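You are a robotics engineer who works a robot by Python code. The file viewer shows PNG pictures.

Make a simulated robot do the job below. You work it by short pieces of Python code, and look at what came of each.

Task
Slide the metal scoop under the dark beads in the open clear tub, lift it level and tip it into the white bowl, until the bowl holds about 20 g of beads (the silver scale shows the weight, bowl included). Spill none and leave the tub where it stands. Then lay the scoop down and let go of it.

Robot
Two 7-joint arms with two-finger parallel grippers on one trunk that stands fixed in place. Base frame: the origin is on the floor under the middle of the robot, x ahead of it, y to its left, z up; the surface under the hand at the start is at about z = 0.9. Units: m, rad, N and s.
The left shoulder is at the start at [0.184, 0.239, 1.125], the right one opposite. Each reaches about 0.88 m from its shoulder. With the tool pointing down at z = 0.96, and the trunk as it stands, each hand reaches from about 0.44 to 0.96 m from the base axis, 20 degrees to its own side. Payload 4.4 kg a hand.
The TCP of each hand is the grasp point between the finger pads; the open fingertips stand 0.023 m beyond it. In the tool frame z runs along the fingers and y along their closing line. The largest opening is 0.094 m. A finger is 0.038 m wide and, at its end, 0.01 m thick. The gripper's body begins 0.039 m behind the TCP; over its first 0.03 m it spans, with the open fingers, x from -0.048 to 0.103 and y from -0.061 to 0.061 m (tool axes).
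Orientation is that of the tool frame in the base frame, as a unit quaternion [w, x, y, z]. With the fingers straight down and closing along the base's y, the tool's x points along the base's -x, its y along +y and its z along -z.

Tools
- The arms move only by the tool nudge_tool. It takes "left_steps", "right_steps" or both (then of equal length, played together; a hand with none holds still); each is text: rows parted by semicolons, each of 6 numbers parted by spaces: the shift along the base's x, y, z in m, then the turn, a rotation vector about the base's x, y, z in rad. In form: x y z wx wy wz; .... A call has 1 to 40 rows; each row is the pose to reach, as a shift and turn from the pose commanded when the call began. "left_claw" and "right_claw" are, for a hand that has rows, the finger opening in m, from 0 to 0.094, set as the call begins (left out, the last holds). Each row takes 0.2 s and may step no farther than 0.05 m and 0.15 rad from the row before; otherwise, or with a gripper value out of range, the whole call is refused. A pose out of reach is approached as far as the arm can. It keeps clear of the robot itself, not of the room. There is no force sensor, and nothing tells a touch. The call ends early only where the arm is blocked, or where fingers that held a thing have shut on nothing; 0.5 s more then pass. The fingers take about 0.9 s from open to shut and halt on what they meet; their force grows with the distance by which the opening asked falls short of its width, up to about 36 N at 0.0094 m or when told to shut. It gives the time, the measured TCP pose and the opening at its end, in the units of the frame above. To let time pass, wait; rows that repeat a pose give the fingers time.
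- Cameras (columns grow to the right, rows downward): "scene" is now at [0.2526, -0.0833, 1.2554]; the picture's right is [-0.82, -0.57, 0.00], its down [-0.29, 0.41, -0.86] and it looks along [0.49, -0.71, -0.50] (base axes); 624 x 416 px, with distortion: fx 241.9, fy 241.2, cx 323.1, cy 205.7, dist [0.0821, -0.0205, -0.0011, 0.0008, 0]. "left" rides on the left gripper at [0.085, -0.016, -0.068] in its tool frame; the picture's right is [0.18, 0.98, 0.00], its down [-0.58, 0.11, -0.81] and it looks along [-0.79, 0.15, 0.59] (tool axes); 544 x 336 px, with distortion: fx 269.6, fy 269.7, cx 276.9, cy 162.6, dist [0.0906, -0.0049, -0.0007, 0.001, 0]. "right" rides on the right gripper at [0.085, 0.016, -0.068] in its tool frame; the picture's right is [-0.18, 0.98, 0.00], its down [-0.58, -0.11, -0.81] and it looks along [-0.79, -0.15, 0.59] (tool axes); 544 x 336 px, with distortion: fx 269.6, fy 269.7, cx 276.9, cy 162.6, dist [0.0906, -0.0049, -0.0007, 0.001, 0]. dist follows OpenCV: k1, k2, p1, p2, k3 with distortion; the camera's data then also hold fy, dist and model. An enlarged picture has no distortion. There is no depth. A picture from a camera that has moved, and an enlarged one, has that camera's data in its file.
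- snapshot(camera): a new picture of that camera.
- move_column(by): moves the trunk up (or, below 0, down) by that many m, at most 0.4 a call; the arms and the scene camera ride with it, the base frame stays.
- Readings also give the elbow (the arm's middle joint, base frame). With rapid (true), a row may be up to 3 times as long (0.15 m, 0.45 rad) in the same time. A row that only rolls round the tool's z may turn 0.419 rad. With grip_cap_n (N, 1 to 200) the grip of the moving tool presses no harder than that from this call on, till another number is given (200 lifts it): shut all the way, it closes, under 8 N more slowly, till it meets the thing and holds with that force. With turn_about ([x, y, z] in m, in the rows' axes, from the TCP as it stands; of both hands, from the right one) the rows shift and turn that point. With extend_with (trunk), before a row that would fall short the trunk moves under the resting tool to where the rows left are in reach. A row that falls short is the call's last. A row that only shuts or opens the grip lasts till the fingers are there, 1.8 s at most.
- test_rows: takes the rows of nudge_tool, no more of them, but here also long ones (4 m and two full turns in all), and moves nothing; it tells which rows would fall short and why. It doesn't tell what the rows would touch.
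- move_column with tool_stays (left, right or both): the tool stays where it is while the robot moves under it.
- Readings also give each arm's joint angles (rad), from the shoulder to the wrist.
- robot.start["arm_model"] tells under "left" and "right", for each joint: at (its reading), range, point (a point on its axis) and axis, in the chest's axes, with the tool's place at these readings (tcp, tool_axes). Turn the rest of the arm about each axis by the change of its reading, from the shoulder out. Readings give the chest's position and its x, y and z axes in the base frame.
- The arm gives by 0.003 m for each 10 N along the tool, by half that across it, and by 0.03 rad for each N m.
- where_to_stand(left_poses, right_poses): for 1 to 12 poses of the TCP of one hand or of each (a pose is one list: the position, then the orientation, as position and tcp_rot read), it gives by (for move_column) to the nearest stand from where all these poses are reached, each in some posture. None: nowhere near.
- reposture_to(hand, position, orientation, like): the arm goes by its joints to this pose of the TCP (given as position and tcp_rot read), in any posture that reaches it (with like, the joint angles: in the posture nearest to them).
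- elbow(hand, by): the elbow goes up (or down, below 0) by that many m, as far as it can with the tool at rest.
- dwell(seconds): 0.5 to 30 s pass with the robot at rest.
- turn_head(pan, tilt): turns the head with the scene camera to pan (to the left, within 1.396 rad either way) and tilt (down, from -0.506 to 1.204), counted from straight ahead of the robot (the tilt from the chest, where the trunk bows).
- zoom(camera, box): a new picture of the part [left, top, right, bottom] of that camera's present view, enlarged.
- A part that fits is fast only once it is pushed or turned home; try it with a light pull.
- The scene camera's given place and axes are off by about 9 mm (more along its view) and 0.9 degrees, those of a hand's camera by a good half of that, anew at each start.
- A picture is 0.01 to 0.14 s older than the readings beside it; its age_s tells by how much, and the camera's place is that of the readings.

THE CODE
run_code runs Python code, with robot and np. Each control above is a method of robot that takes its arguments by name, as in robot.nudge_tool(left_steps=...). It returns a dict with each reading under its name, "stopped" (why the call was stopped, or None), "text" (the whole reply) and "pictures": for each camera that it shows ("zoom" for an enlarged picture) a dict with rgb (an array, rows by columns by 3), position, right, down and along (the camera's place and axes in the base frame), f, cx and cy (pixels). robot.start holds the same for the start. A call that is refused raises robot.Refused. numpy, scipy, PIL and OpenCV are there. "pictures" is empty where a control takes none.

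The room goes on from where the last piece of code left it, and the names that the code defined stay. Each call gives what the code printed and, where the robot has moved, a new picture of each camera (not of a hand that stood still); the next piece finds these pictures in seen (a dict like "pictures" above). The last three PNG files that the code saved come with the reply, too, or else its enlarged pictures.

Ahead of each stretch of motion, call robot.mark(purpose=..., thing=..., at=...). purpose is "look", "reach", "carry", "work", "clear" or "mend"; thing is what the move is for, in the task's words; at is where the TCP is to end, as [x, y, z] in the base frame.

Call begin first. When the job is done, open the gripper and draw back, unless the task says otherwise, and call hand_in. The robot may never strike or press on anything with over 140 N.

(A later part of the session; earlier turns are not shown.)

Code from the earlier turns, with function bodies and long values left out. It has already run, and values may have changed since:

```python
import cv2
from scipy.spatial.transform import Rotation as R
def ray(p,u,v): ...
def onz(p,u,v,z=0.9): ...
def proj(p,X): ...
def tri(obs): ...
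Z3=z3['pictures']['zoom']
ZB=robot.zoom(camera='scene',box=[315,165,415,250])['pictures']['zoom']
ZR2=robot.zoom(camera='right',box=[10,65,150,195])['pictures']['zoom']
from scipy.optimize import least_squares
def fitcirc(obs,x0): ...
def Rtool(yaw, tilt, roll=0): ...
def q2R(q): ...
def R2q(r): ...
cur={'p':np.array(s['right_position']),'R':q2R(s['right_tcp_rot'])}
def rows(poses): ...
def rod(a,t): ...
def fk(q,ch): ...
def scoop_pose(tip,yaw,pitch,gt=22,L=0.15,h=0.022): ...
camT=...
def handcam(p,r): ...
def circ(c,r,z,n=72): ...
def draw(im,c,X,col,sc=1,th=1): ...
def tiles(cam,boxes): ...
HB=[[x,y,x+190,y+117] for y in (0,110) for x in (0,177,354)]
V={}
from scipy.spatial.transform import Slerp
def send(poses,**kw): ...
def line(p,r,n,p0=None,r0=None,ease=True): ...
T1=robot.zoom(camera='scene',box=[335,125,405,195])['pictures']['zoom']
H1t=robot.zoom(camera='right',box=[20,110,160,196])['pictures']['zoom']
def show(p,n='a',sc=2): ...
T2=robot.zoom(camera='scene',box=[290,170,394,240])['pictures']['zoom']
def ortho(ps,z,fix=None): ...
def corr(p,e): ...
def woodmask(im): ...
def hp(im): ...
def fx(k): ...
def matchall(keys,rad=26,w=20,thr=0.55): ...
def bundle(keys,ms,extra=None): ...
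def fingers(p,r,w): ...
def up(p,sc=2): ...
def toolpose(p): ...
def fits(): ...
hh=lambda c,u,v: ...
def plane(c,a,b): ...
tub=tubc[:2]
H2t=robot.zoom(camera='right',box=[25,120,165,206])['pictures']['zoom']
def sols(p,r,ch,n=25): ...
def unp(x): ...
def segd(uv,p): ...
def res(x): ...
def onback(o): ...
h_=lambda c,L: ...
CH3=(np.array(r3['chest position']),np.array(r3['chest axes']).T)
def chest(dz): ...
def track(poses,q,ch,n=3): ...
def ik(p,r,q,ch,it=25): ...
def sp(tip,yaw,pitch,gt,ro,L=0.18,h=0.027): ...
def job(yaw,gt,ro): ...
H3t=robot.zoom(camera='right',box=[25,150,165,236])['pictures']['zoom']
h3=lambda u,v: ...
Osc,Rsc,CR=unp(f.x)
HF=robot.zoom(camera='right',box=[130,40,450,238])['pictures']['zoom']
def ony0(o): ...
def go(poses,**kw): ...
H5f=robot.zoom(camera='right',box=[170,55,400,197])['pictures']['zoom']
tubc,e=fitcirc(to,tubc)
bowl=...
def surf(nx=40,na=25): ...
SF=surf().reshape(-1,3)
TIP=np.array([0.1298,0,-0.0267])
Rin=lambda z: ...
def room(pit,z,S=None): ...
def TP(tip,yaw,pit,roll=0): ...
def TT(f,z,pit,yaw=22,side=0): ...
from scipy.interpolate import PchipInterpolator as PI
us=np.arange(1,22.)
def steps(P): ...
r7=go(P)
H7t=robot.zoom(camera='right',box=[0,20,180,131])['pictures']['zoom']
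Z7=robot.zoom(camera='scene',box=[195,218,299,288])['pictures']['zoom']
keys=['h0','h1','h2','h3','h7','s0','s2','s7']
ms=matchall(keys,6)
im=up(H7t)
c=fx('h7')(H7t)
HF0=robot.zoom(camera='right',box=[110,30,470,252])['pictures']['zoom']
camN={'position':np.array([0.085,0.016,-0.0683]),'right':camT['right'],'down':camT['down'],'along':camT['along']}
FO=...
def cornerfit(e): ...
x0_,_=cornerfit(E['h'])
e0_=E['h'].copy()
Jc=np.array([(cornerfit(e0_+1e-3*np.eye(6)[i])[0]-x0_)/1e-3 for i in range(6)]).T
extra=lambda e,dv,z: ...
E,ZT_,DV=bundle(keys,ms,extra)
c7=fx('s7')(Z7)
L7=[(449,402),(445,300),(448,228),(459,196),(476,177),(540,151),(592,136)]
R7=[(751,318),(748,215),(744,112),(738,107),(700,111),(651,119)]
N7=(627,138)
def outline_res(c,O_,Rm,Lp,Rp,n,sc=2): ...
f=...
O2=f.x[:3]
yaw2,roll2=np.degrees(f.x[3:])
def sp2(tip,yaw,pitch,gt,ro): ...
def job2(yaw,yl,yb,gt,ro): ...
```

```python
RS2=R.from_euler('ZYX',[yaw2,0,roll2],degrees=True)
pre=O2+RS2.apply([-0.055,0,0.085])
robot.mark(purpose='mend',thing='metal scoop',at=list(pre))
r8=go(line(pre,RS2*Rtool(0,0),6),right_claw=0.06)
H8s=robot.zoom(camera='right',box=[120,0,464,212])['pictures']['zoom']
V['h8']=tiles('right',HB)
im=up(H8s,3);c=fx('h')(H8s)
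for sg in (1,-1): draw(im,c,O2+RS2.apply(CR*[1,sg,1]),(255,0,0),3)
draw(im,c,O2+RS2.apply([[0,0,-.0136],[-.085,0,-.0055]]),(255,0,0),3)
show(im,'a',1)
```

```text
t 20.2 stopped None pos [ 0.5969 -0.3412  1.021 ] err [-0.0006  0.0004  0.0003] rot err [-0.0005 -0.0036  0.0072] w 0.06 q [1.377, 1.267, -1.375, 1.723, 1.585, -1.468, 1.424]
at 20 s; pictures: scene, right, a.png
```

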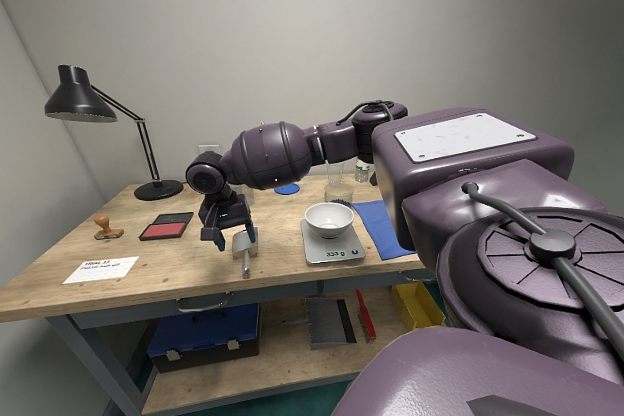

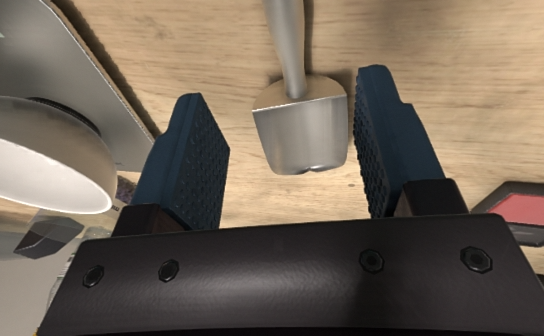

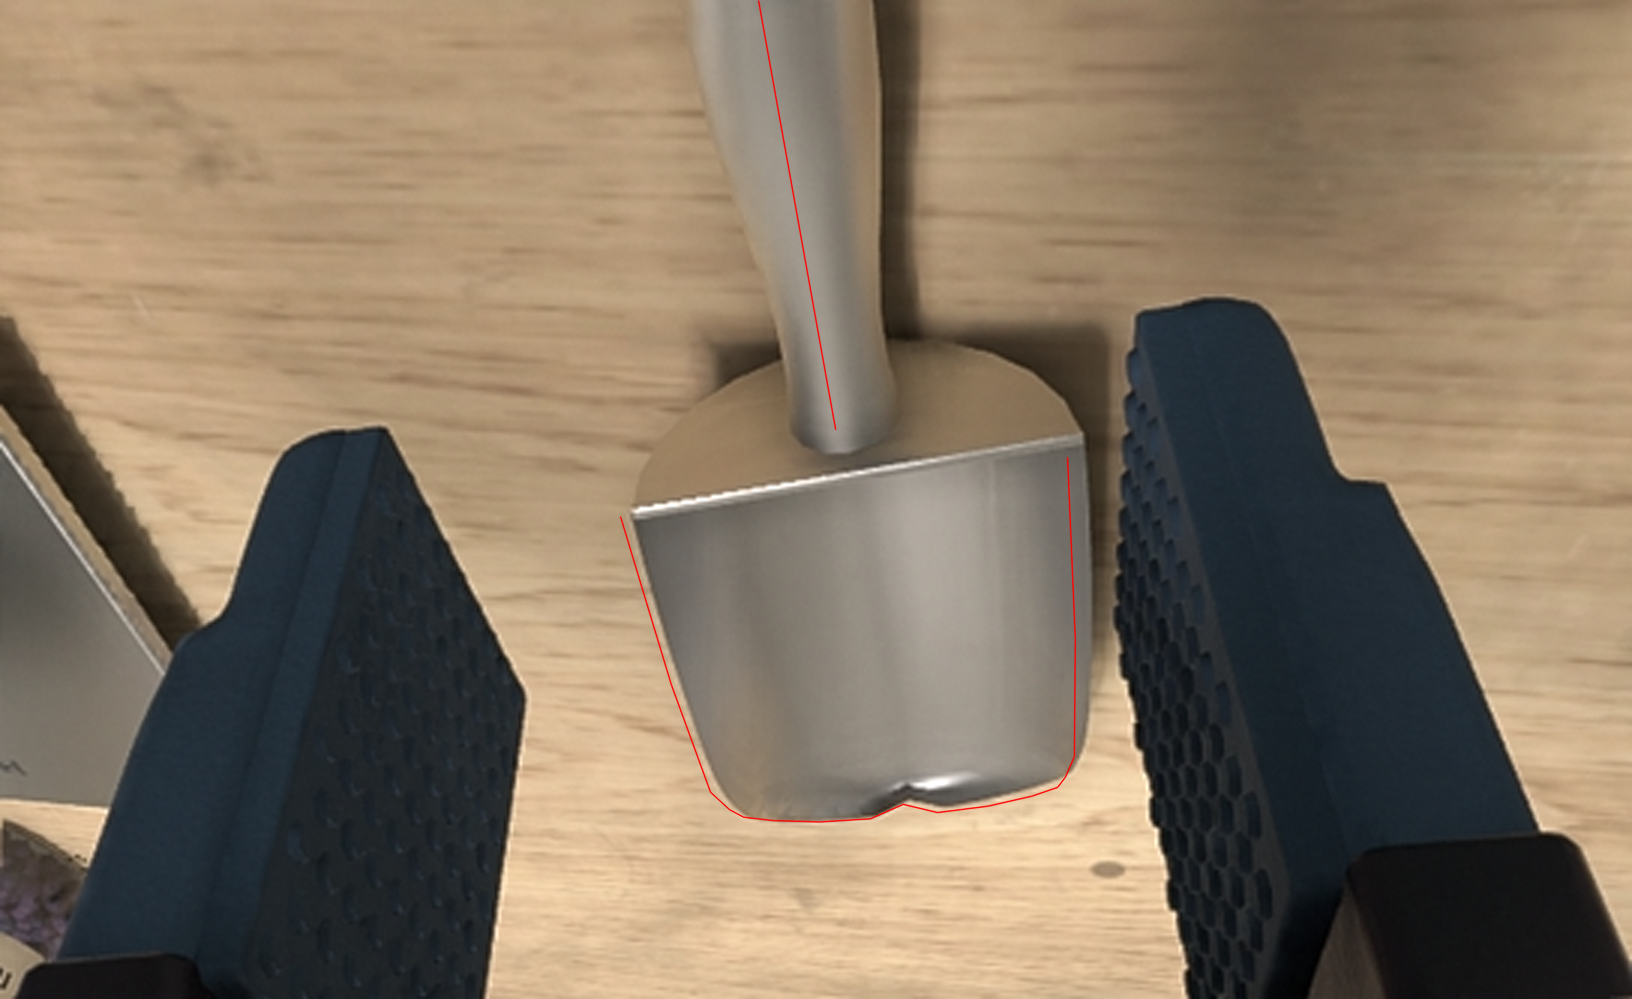

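```python
keys=['h0','h1','h2','h3','h7','h8','s0','s2','s7']
ms=matchall(keys,6);E,ZT_,DV=bundle(keys,ms,extra);print(E,ZT_,DV['h8'])
c8=fx('h8')(H8s)
L8=[(1084,433),(1091,560),(1088,700),(1080,752),(1062,781),(1000,798),(945,806)];R8=[(631,512),(672,660),(712,772),(730,803),(752,819),(810,822),(876,814)];N8=(909,800)
f=least_squares(lambda x:np.r_[outline_res(c8,x[:3],R.from_euler('ZYX',[x[3],0,x[4]]).as_matrix(),L8,R8,N8,3)/2,(x[2]-ZT_-0.0328)/0.0003],np.r_[O2,-0.67,-0.18],x_scale=1e-3)
O2=f.x[:3];yaw2,roll2=np.degrees(f.x[3:]);print(O2,yaw2,roll2,np.std(f.fun));RS2=R.from_euler('ZYX',[yaw2,0,roll2],degrees=True)
Z8=robot.zoom(camera='scene',box=[195,218,299,288]);print(Z8['text']);Z8=Z8['pictures']['zoom']
def ov(p,k,O_,Rr,sc=2,g=1):
    im=np.clip(up(p,sc)*float(g),0,255).astype(np.uint8);c=fx(k)(p)
    for sg in (1,-1): draw(im,c,O_+Rr.apply(CR*[1,sg,1]),(255,0,0),sc)
    draw(im,c,O_+Rr.apply([[0,.035,0],[0,-.035,0]]),(255,0,0),sc)
    return im
show(ov(Z8,'s7',O2,RS2),'a',1)
H8b=robot.zoom(camera='right',box=[120,0,464,212])['pictures']['zoom'];show(ov(H8b,'h8',O2,RS2),'b',1)
```

```text
h0 h1 131 | h0 h2 111 | h0 h3 90 | h0 h7 94 | h0 h8 42 | h0 s0 177 | h0 s2 175 | h0 s7 129 | h1 h2 135 | h1 h3 68 | h1 h7 101 | h1 h8 34 | h1 s0 174 | h1 s2 166 | h1 s7 135 | h2 h3 65 | h2 h7 49 | h2 h8 35 | h2 s0 129 | h2 s2 126 | h2 s7 96 | h3 h7 24 | h3 h8 22 | h3 s0 100 | h3 s2 95 | h3 s7 63 | h7 h8 34 | h7 s0 150 | h7 s2 157 | h7 s7 165 | h8 s0 49 | h8 s2 49 | h8 s7 44 | s0 s2 348 | s0 s7 291 | s2 s7 330 | 
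median mm 0.056216426241095796 sd [0.0005 0.0008 0.0007 0.0007 0.0018 0.0011 0.0012 0.0009 0.0013 0.0009
 0.0019 0.0013 0.001 ]
{'h': array([-0.002 , -0.0006,  0.0036, -0.0045, -0.0068, -0.0063]), 's': array([-0.0053, -0.0019, -0.0009,  0.0039, -0.0064, -0.0152])} 0.9030552155846203 [-0.001   0.0007  0.0006  0.0009  0.0003  0.0002]
[ 0.6325 -0.3827  0.9364] -38.57633839022395 -10.757400645071117 0.8042223738877372
5.95 times; it has an f, cx and cy of its own
at 20 s; pictures: a.png, b.png
```

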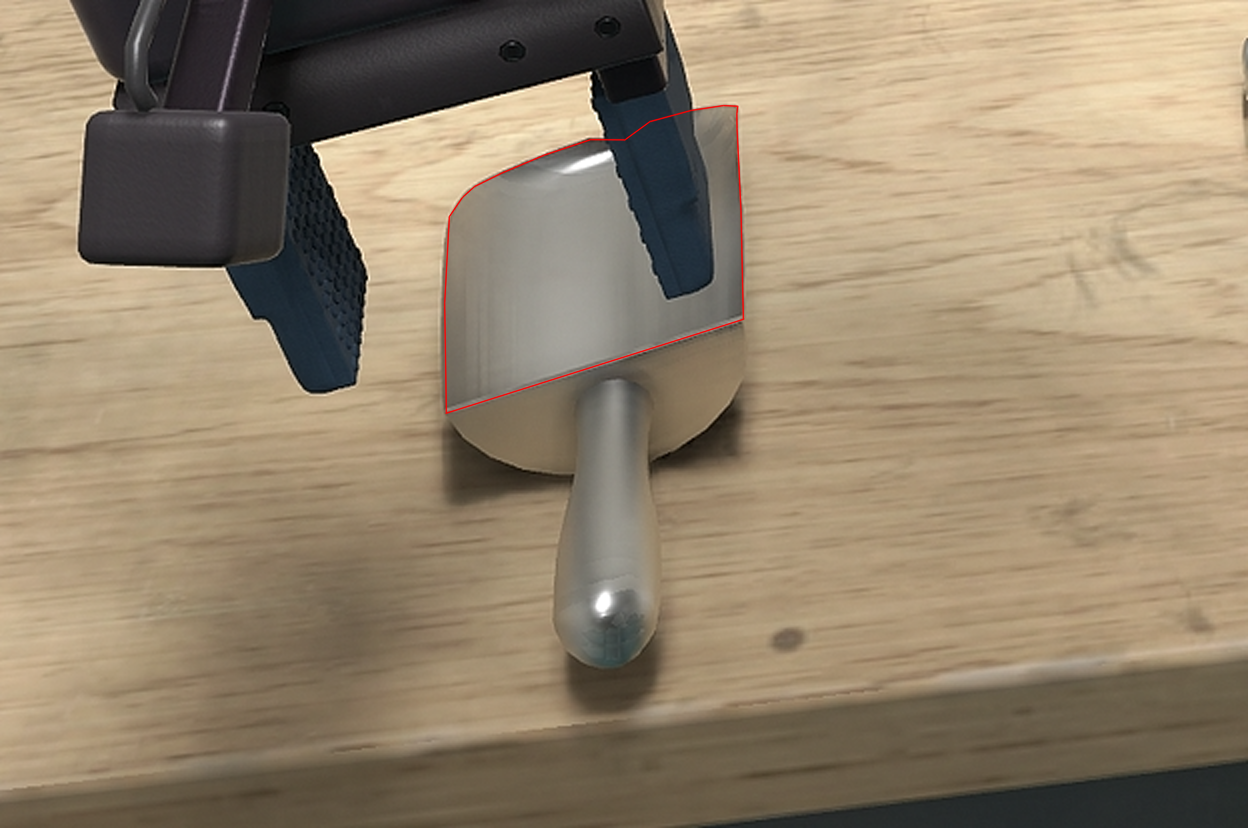

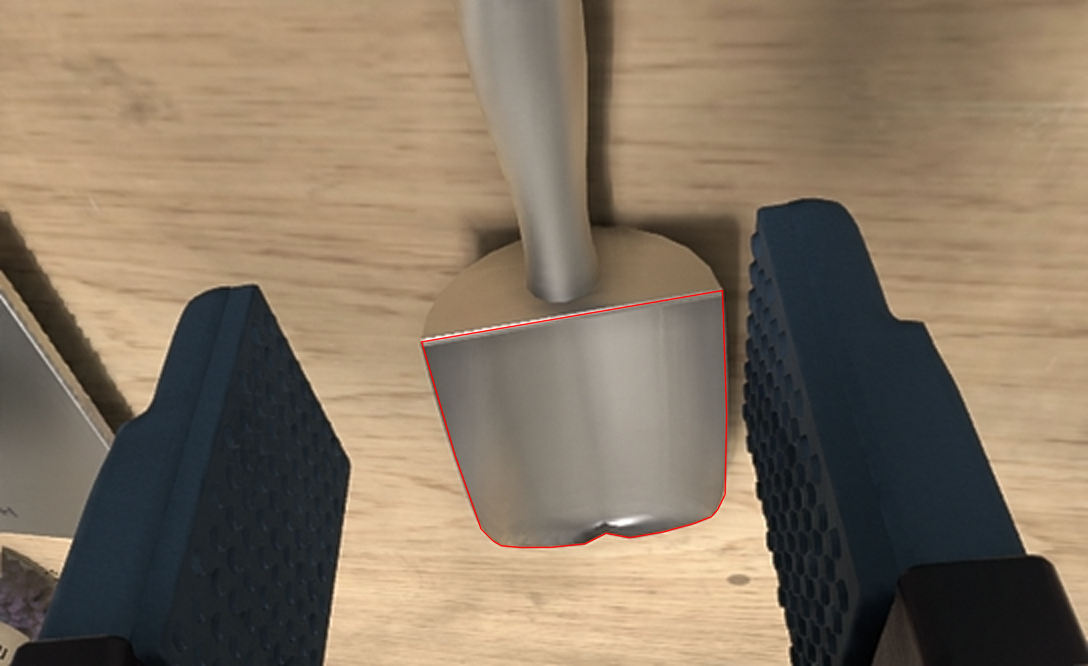

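```python
gR=RS2*Rtool(0,0);gp=O2+RS2.apply([-0.018,0,-0.004])
r0=cur['R'];sl=Slerp([0,1],R.concatenate([r0,gR]))
W=[(-0.053,0.078),(-0.047,0.060),(-0.039,0.038),(-0.032,0.018),(-0.027,0.005),(-0.024,-0.002),(-0.021,-0.004),(-0.018,-0.004)]
P=[(O2+RS2.apply([x,0,z]),sl(min(1,(i+1)/3))) for i,(x,z) in enumerate(W)]
robot.mark(purpose='mend',thing='metal scoop',at=list(gp))
r9=go(P,right_claw=0.034)
FB=[150,40,440,219]
H9=robot.zoom(camera='right',box=FB)['pictures']['zoom'];show(ov(H9,'h',O2,RS2,g=1.4),'a',1)
Z9=robot.zoom(camera='scene',box=[195,218,299,288])['pictures']['zoom'];show(ov(Z9,'s7',O2,RS2,g=1.3),'b',1)
```

```text
t 22.1 stopped None pos [ 0.6167 -0.3726  0.9324] err [-0.0013 -0.0005 -0.0001] rot err [ 0.0004  0.0041 -0.0004] w 0.0342 q [1.283, 1.171, -1.443, 1.534, 1.511, -1.377, 1.326]
at 22 s; pictures: scene, right, a.png, b.png
```

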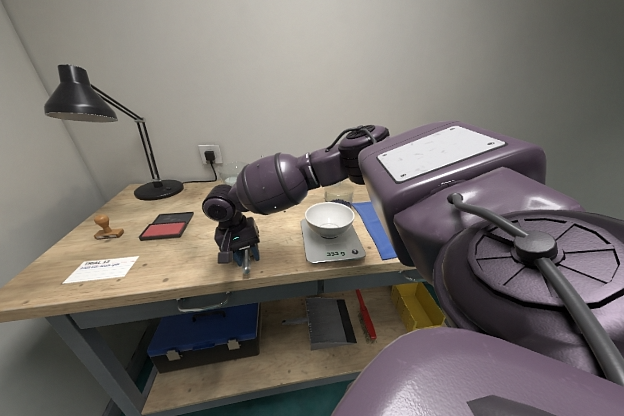

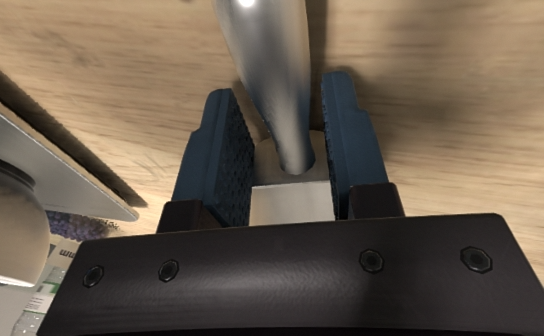

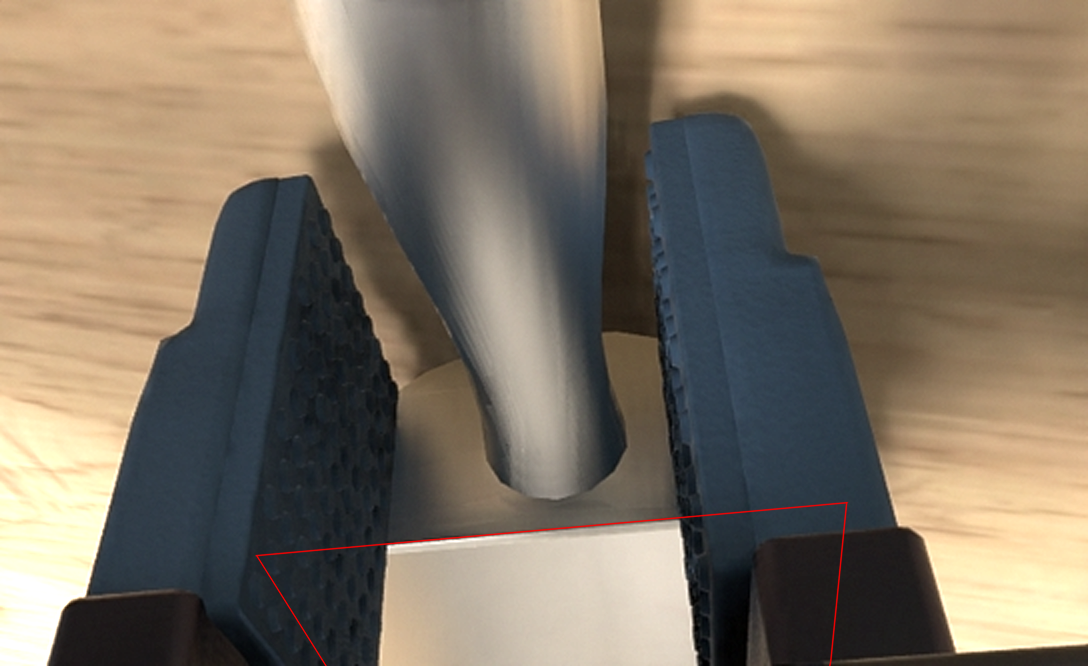

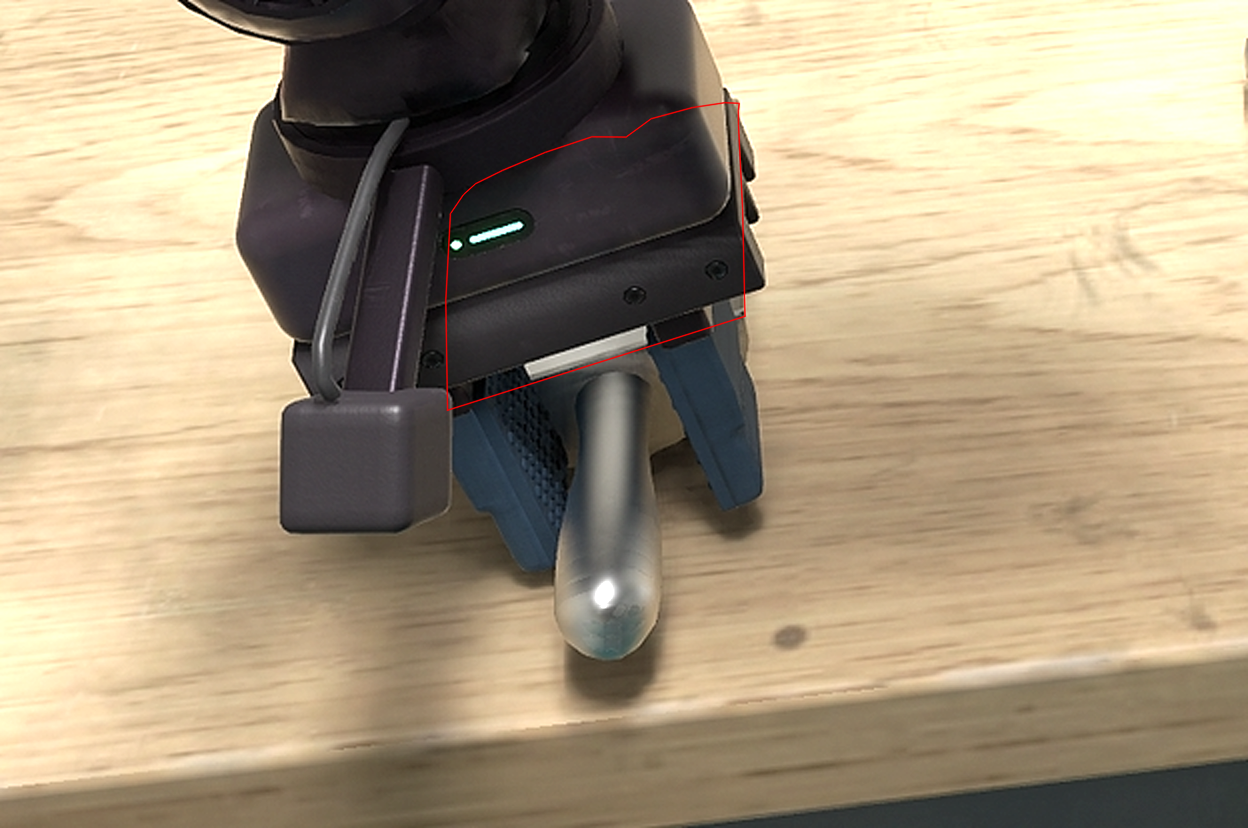

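```python
robot.mark(purpose='mend',thing='metal scoop',at=list(gp))
r10=send([(gp,gR)],right_claw=0.0)
FB=[130,0,470,210]
H10=robot.zoom(camera='right',box=FB)['pictures']['zoom']
robot.mark(purpose='carry',thing='metal scoop',at=list(gp+[0,0,0.03]))
r11=go([(gp+[0,0,z],gR) for z in (0.003,0.01,0.02,0.03)])
H11=robot.zoom(camera='right',box=FB)['pictures']['zoom']
show(H10,'a');show(H11,'b')
```

```text
t 22.9 stopped None pos [ 0.6168 -0.3725  0.9326] err [-0.0012 -0.0004  0.0001] rot err [ 0.0004  0.0041 -0.0004] w 0.0178 q [1.283, 1.171, -1.443, 1.534, 1.511, -1.377, 1.326]
t 24.2 stopped None pos [ 0.6184 -0.3741  0.9642] err [ 0.0004 -0.002   0.0017] rot err [ 0.0004  0.0041 -0.0004] w 0.0178 q [1.316, 1.201, -1.419, 1.56, 1.536, -1.428, 1.323]
at 24 s; pictures: scene, right, a.png, b.png
```

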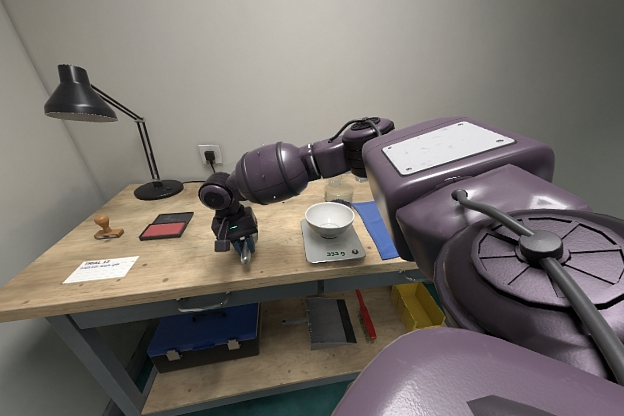

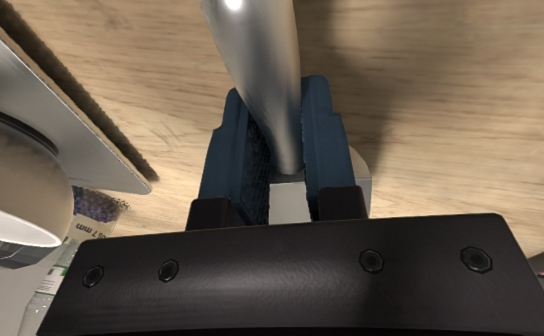

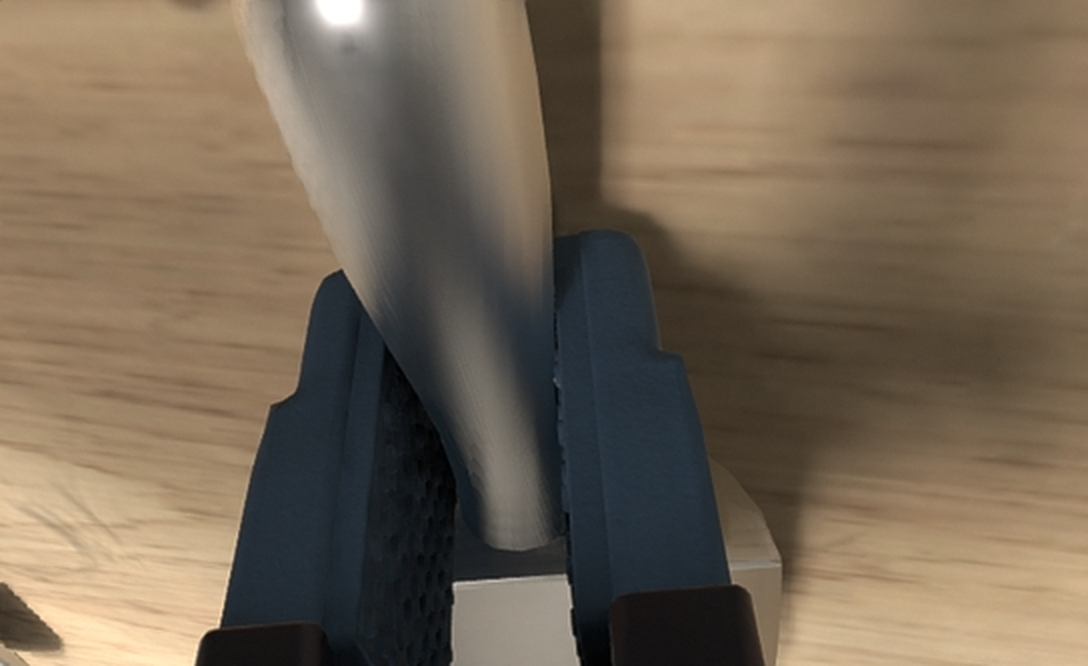

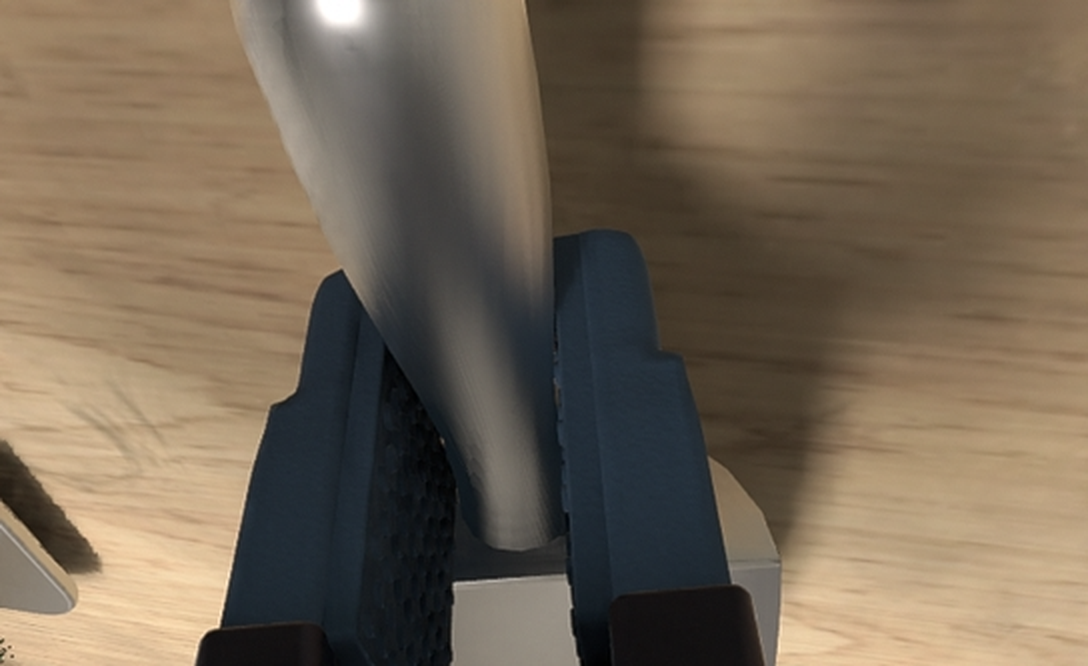

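```python
def refit():
    cT1=fx('s0')(T1);cT2=fx('s2')(T2);cR2=fx('h0')(ZR2);c2=fx('h2')(H2t);c1=fx('h1')(H1t)
    to=h_(cT1,[(380,435),(793,462),(567,516),(592,381)])+h_(cT2,[(418,215),(773,222),(587,295),(608,143)])+h_(cR2,[(232,385),(562,364),(320,320)])+h_(c2,[(143,480),(535,440),(300,413),(460,630)])+h_(c1,[(230,492),(574,440)])+h_(fx('h3')(H3t),[(130,490),(465,495)])+h_(fx('h7')(H7t),[(120,441),(441,592)])
    t,e=fitcirc(to,tubc);print(t,e)
    b,_=fitcirc(h_(fx('s0')(ZB),[(316,212),(360,148),(450,114),(570,102),(700,118),(820,160),(886,245),(800,327),(630,351),(480,328),(370,283)])+h_(cT2,[(191,530),(480,376),(775,535),(470,688)])+[(fx('h0')(Z3),u,v) for u,v in [(152,90),(240,26),(360,90),(374,135),(295,198)]],bowl);print(b)
    return t,b
tubc,bowl=refit();ZF=ZT_+0.0017;ZRIM=tubc[2]
GT=np.array([-0.019,0,-0.004]);GR=Rtool(0,0)
for yaw in (36,42,48):
    P=[(gp+[0,0,0.14],gR)]+[TT(*a,yaw) for a in [(-0.02,1.01,40),(-0.015,0.96,58),(-0.014,0.925,68),(-0.008,0.908,68),(0.036,0.908,47),(0.044,0.96,26),(0.048,1.0,3),(0.04,1.03,-8)]]+[TP([*bowl[:2],1.03],yaw,-8),TP([*bowl[:2],0.97],yaw,40)]
    print(yaw,robot.test_rows(right_steps=rows(P))['text'])
    o=track([(cur['p'],cur['R'])]+P,np.array(r11['right_joint angles']),CH3,4);print(['%.2f/%.2f'%(a[0][3],a[0][5]) for a in o])
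```

```text
[ 0.5706 -0.7629  0.9906  0.0545] [ 0.4  0.1 -0.2 -0.6  0.   0.1  0.  -0.7 -0.5 -0.3  1.   0.5 -0.5 -0.4
 -0.4  0.2 -0.4 -0.5  0.1 -0.3  0.4]
[ 0.5009 -0.5984  0.9886  0.0742]
36 right hand would fall short: row 4, 5, 6 (row 4: the arm is stretched; short by 0.004 m and 0.017 rad; another posture of the arm reaches the last pose; with extend_with the robot looks for a place from which the rows are in reach)
['1.55/-1.34', '1.61/-1.44', '0.67/-1.65', '0.49/-1.74', '0.13/-1.76', '0.10/-1.75', '0.37/-1.64', '0.64/-1.51', '0.67/-1.39', '0.64/-1.41', '1.67/-0.89', '1.64/-1.76']
42 every row is in reach
['1.55/-1.34', '1.61/-1.44', '0.65/-1.60', '0.59/-1.69', '0.41/-1.73', '0.31/-1.71', '0.52/-1.59', '0.63/-1.48', '0.56/-1.42', '0.44/-1.47', '1.59/-0.92', '1.64/-1.73']
48 right hand would fall short: row 9 (row 9: the arm is stretched; short by 0.006 m and 0.087 rad; another posture of the arm reaches the last pose; with extend_with the robot looks for a place from which the rows are in reach)
['1.55/-1.34', '1.61/-1.44', '0.64/-1.54', '0.67/-1.63', '0.59/-1.68', '0.55/-1.67', '0.62/-1.54', '0.62/-1.44', '0.38/-1.44', '0.30/-1.50', '1.51/-0.96', '1.64/-1.70']
at 24 s; pictures: scene
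```

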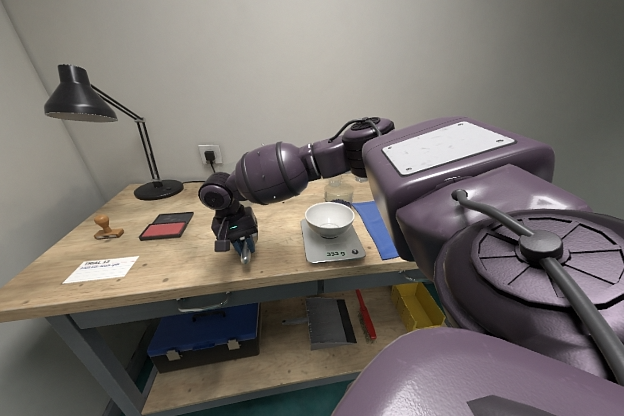

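```python
def tipnow():
    Rs=cur['R']*GR.inv();return np.r_[cur['p']+Rs.apply(TIP-GT),Rs.as_euler('ZYX',degrees=True)]
def KT(f,z,pit,yaw,side=0):
    c,s_=np.cos(np.radians(yaw)),np.sin(np.radians(yaw));return np.array([tubc[0]+f*c-side*s_,tubc[1]+f*s_+side*c,z,yaw,pit,0])
k0=tipnow();print(k0)
K=np.array([k0,k0+[-0.002,-0.012,0.07,4,2,3],[0.675,-0.60,1.06,0,14,-1],[0.582,-0.75,1.035,39,37,0],KT(-0.012,1.006,46,46)])
pi=PI([0,4,11,18,21],K)
P=[TP(k[:3],*k[3:]) for k in pi(us)]
print(steps(P).max(0),np.array([p[0] for p in P])[::3])
robot.mark(purpose='carry',thing='metal scoop',at=list(P[-1][0]))
r12=go(P)
GB=[305,128,409,198]
G12=robot.zoom(camera='scene',box=GB)['pictures']['zoom']
H12=robot.zoom(camera='right',box=FB)['pictures']['zoom']
def scoop_of(p,r): Rs=r*GR.inv();return np.array(p)-Rs.apply(GT),Rs
show(G12,'a');show(ov(G12,'s',*scoop_of(cur['p'],cur['R'])),'b',1);show(H12,'c')
```

```text
[  0.7317  -0.4682   0.9402 -38.5763   0.     -10.7574]
[0.0402 0.1251] [[ 0.6175 -0.3731  0.9776]
 [ 0.6096 -0.3937  1.0379]
 [ 0.5813 -0.4588  1.0776]
 [ 0.5448 -0.5657  1.1111]
 [ 0.5201 -0.6719  1.1286]
 [ 0.5037 -0.7767  1.1401]
 [ 0.5003 -0.8257  1.1407]]
t 28.8 stopped None pos [ 0.4999 -0.8353  1.131 ] err [-0.0019 -0.0011  0.0022] rot err [-0.0006 -0.0042  0.0015] w 0.0178 q [1.339, 1.436, -1.51, 0.686, 1.183, -1.669, -1.276]
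at 29 s; pictures: scene, right, a.png, b.png, c.png
```

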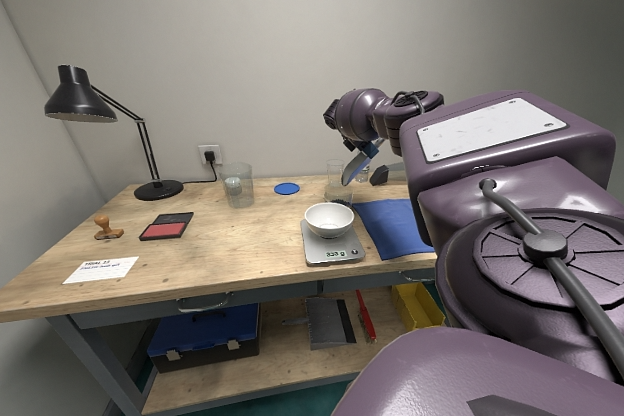

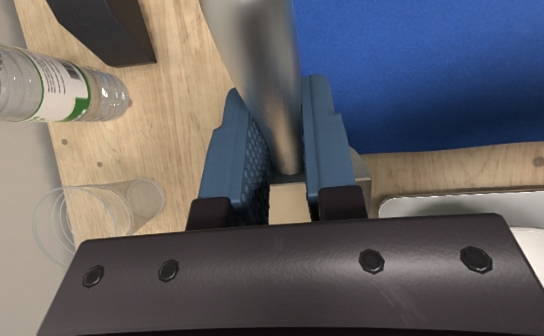

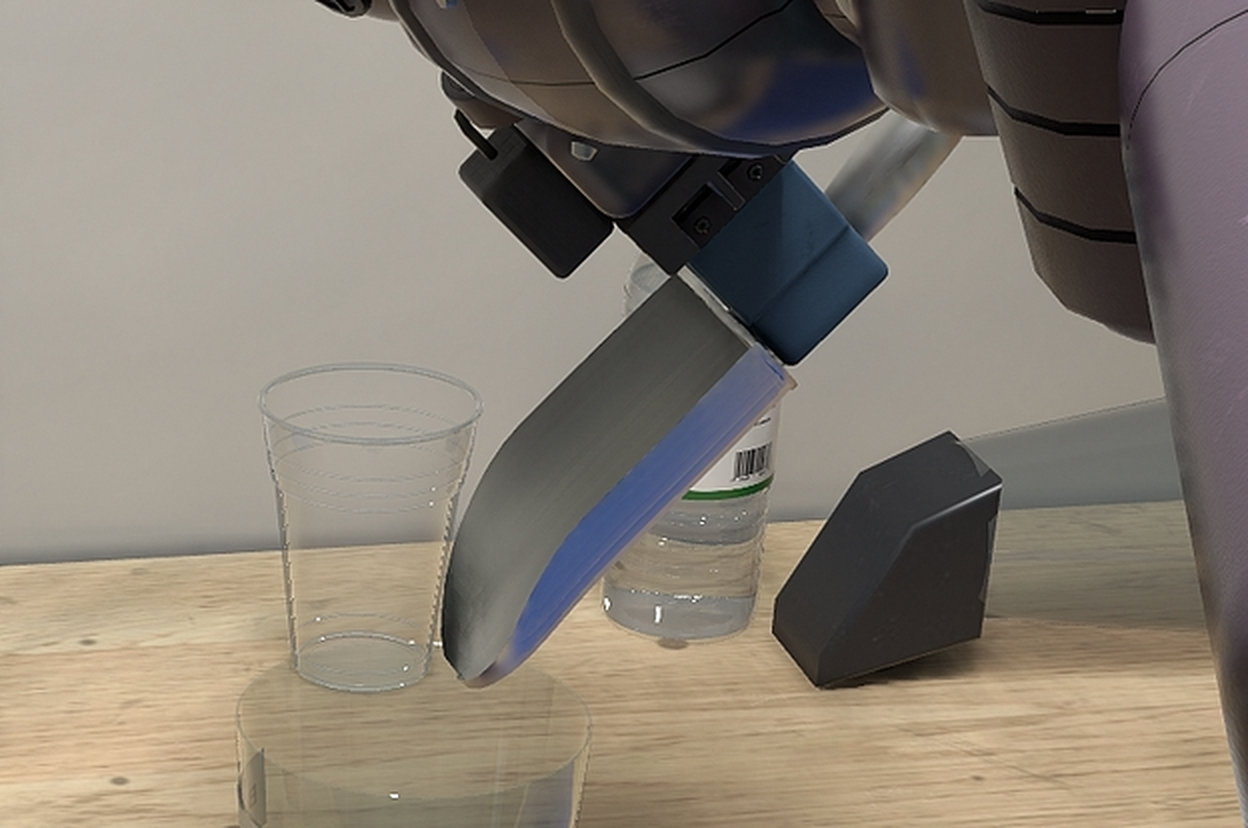

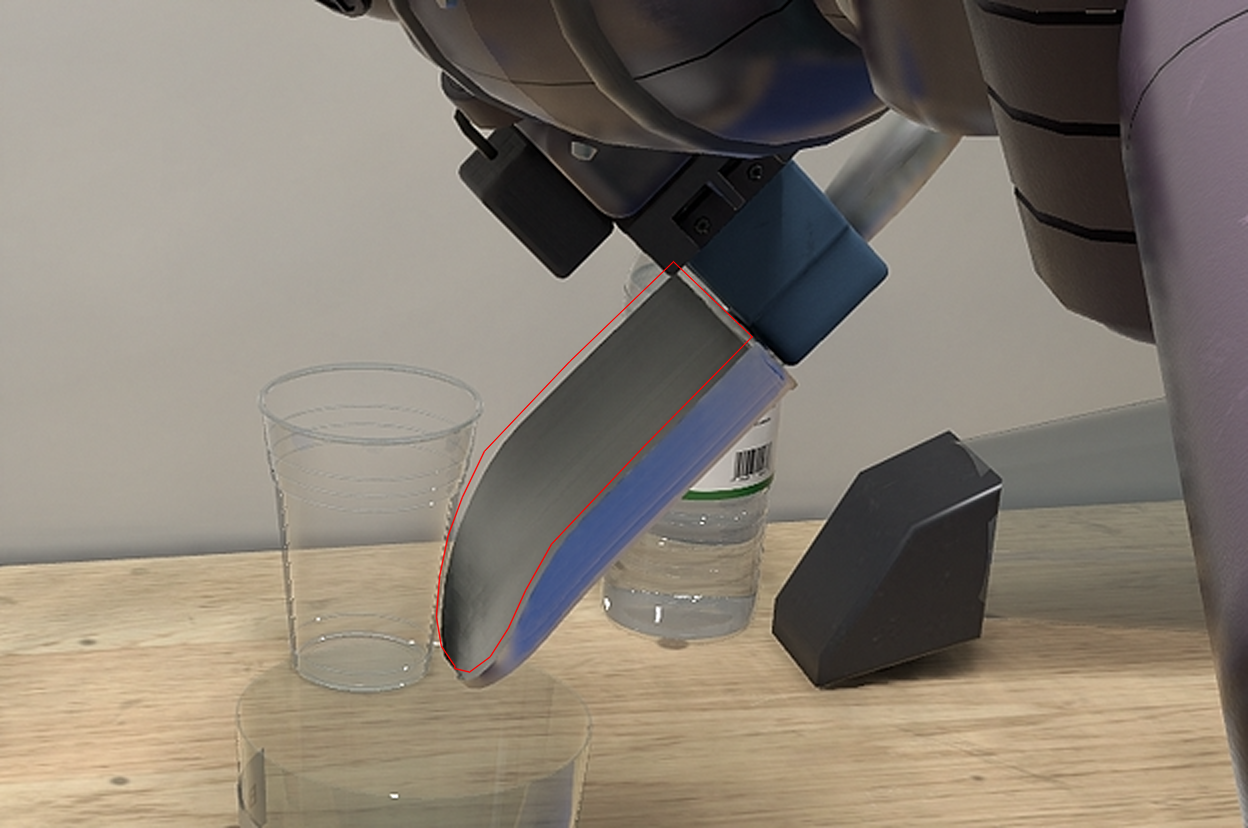

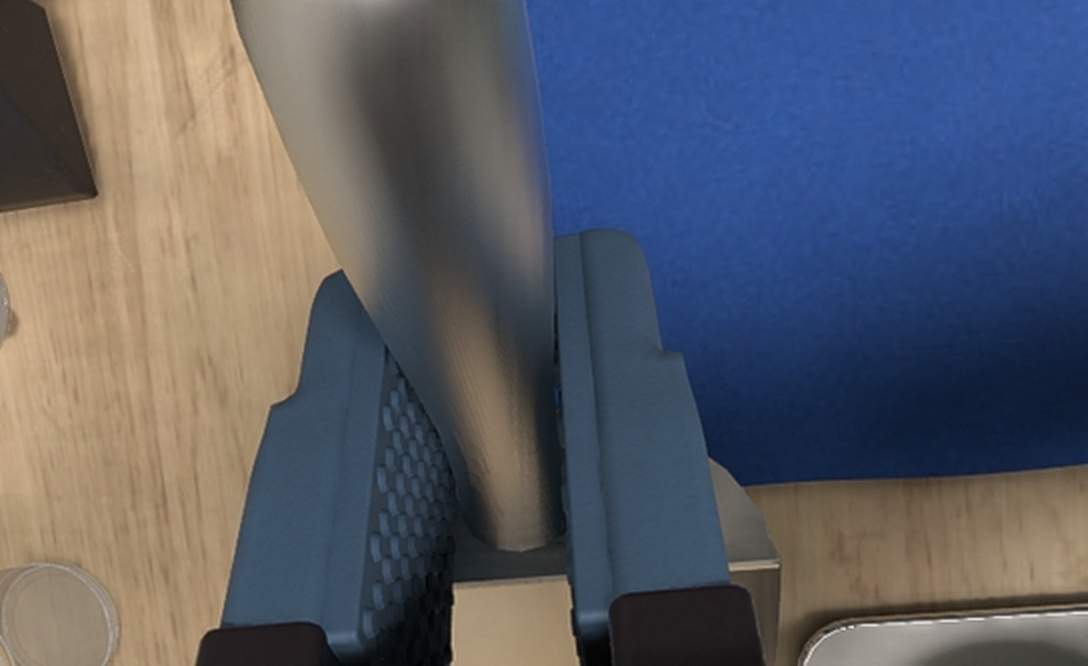

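```python
V['h12']=tiles('right',HB)
V['s12']=tiles('scene',[[x,y,x+110,y+73] for y in (160,220) for x in (110,205,300)])
gy=np.arange(-0.15,-1.16,-0.001)
keys=['h0','h1','h2','h3','h7','h8','h12','s0','s2','s12']
ms=matchall(keys,8);E,ZT_,DV=bundle(keys,ms,extra);print(E,ZT_,DV['h12'],DV['s12'])
tubc,bowl=refit();ZF=ZT_+0.0017;ZRIM=tubc[2]
cT=corr({**{k:H12[k] for k in ('f','cx','cy')},**camN},E['h'])
def ld(o,d,a,b):
    n=np.cross(d,b-a);return (a-o)@n/np.linalg.norm(n)
def hand_res(c,O_,Rr):
    W=lambda v:O_+Rr.apply(v);r=[]
    r+=list(((proj(c,W([0,.035,0]))[0]+.5)*2-.5-(779,562))/3)
    for uv in [(455,582),(568,575),(729,564)]: r.append(ld(*ray(*hh(c,*uv)),W([0,.035,0]),W([0,-.035,0]))/0.0004)
    for a,b in [((243,40),(526,0)),((304,185),(548,150)),((345,272),(553,242)),((420,405),(557,385))]:
        A_,B_=W([0,0,-.0136]),W([-.075,0,-.0064]);da,db=ld(*ray(*hh(c,*a)),A_,B_),ld(*ray(*hh(c,*b)),A_,B_);r.append((da+db)/2/0.0002)
    return np.array(r)
LG=[(752,348),(660,441),(570,533),(540,580),(520,622),(497,660),None];RG=[(677,274),(590,357),(505,442),(465,512),(448,575),(442,635),None];NG=(470,680)
cS=fx('s12')(G12);cHw=fx('h12')(H12)
O0,Rs0_=scoop_of(cur['p'],cur['R'])
def rr(x):
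    O_=O0+Rs0_.apply(x[:3]);Rr=Rs0_*R.from_rotvec(x[3:])
    return np.r_[outline_res(cS,O_,Rr.as_matrix(),LG,RG,NG)/2,hand_res(cHw,O_,Rr)]
f=least_squares(rr,np.zeros(6),x_scale=1e-3);print(f.x,np.round(f.fun,1))
Ow=O0+Rs0_.apply(f.x[:3]);Rw=Rs0_*R.from_rotvec(f.x[3:])
print('tip true-cmd',Ow+Rw.apply(TIP)-tipnow()[:3],Rw.as_euler('ZYX',degrees=True))
Ot,Rt=scoop_of([0,0,0],R.identity())
g=least_squares(lambda x:np.r_[hand_res(cT,Ot+Rt.apply(x[:3]),Rt*R.from_rotvec(x[3:])),x/[.001,.002,.002,.03,.01,.03]],np.zeros(6),x_scale=1e-3);print('in hand',g.x,np.round(g.fun,1))
im=ov(G12,'s12',Ow,Rw)
uv=(proj(cS,Ow+Rw.apply(SF))+.5)*2-.5;hull=cv2.convexHull(uv.astype(np.float32));cv2.polylines(im,[np.round(hull).astype(np.int32)],True,(0,255,0),1)
draw(im,cS,circ(tubc,tubc[3],tubc[2]),(255,0,0),2)
show(im[230:828,200:900],'a',1.6)
```

```text
h0 h1 132 | h0 h2 113 | h0 h3 91 | h0 h7 98 | h0 h8 43 | h0 h12 15 | h0 s0 178 | h0 s2 181 | h0 s12 181 | h1 h2 157 | h1 h3 83 | h1 h7 100 | h1 h8 43 | h1 h12 4 | h1 s0 190 | h1 s2 181 | h1 s12 185 | h2 h3 76 | h2 h7 47 | h2 h8 45 | h2 h12 18 | h2 s0 144 | h2 s2 144 | h2 s12 148 | h3 h7 25 | h3 h8 28 | h3 h12 10 | h3 s0 119 | h3 s2 112 | h3 s12 109 | h7 h8 34 | h7 h12 14 | h7 s0 149 | h7 s2 159 | h7 s12 170 | h8 h12 1 | h8 s0 56 | h8 s2 56 | h8 s12 60 | h12 s0 11 | h12 s2 32 | h12 s12 23 | s0 s2 380 | s0 s12 376 | s2 s12 395 | 
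median mm 0.06039420617659497 sd [0.0004 0.0006 0.0006 0.0006 0.0012 0.0009 0.001  0.0008 0.0011 0.0009
 0.0014 0.0011 0.0009]
{'h': array([-0.0021, -0.0009,  0.0036, -0.0047, -0.0056, -0.0069]), 's': array([-0.0043, -0.0015, -0.001 ,  0.0044, -0.0076, -0.0157])} 0.9026734127480702 [ 0.0003  0.0001 -0.0004  0.0008  0.0002 -0.    ] [ 0.0001  0.0001  0.0001  0.0002 -0.0002  0.0001]
[ 0.5711 -0.7634  0.9902  0.0546] [ 0.4  0.1 -0.3 -0.6 -0.   0.1  0.  -0.7 -0.6 -0.2  1.1  0.5 -0.6 -0.4
 -0.4  0.2 -0.4 -0.6  0.1 -0.2  0.4]
[ 0.5011 -0.5987  0.9883  0.0742]
[ 0.0016  0.0002 -0.0029  0.0141  0.0099 -0.005 ] [ 0.5 -0.6  0.3  0.3  1.2  1.1  0.1  0.  -0.2 -0.1  0.7  0.4  0.4 -0.8
  0.2  0.2  1.3  1.2  1.1  0.4  0.5  0.1  1.1 -0.2 -4.5 -1.7 -1.3 -0.2
 -1.2 -0.7 -0.3 -0.4 -0.5  0.6  0.6]
tip true-cmd [-0.0014 -0.0015 -0.0038] [45.5909 46.57    0.511 ]
in hand [-0.     -0.0007 -0.0024  0.0238  0.0001 -0.0102] [ 0.4 -0.3 -0.2 -0.  -0.1  0.2 -0.3  0.4 -0.4 -0.  -0.4 -1.2  0.8  0.
 -0.3]
at 29 s; pictures: a.png
```

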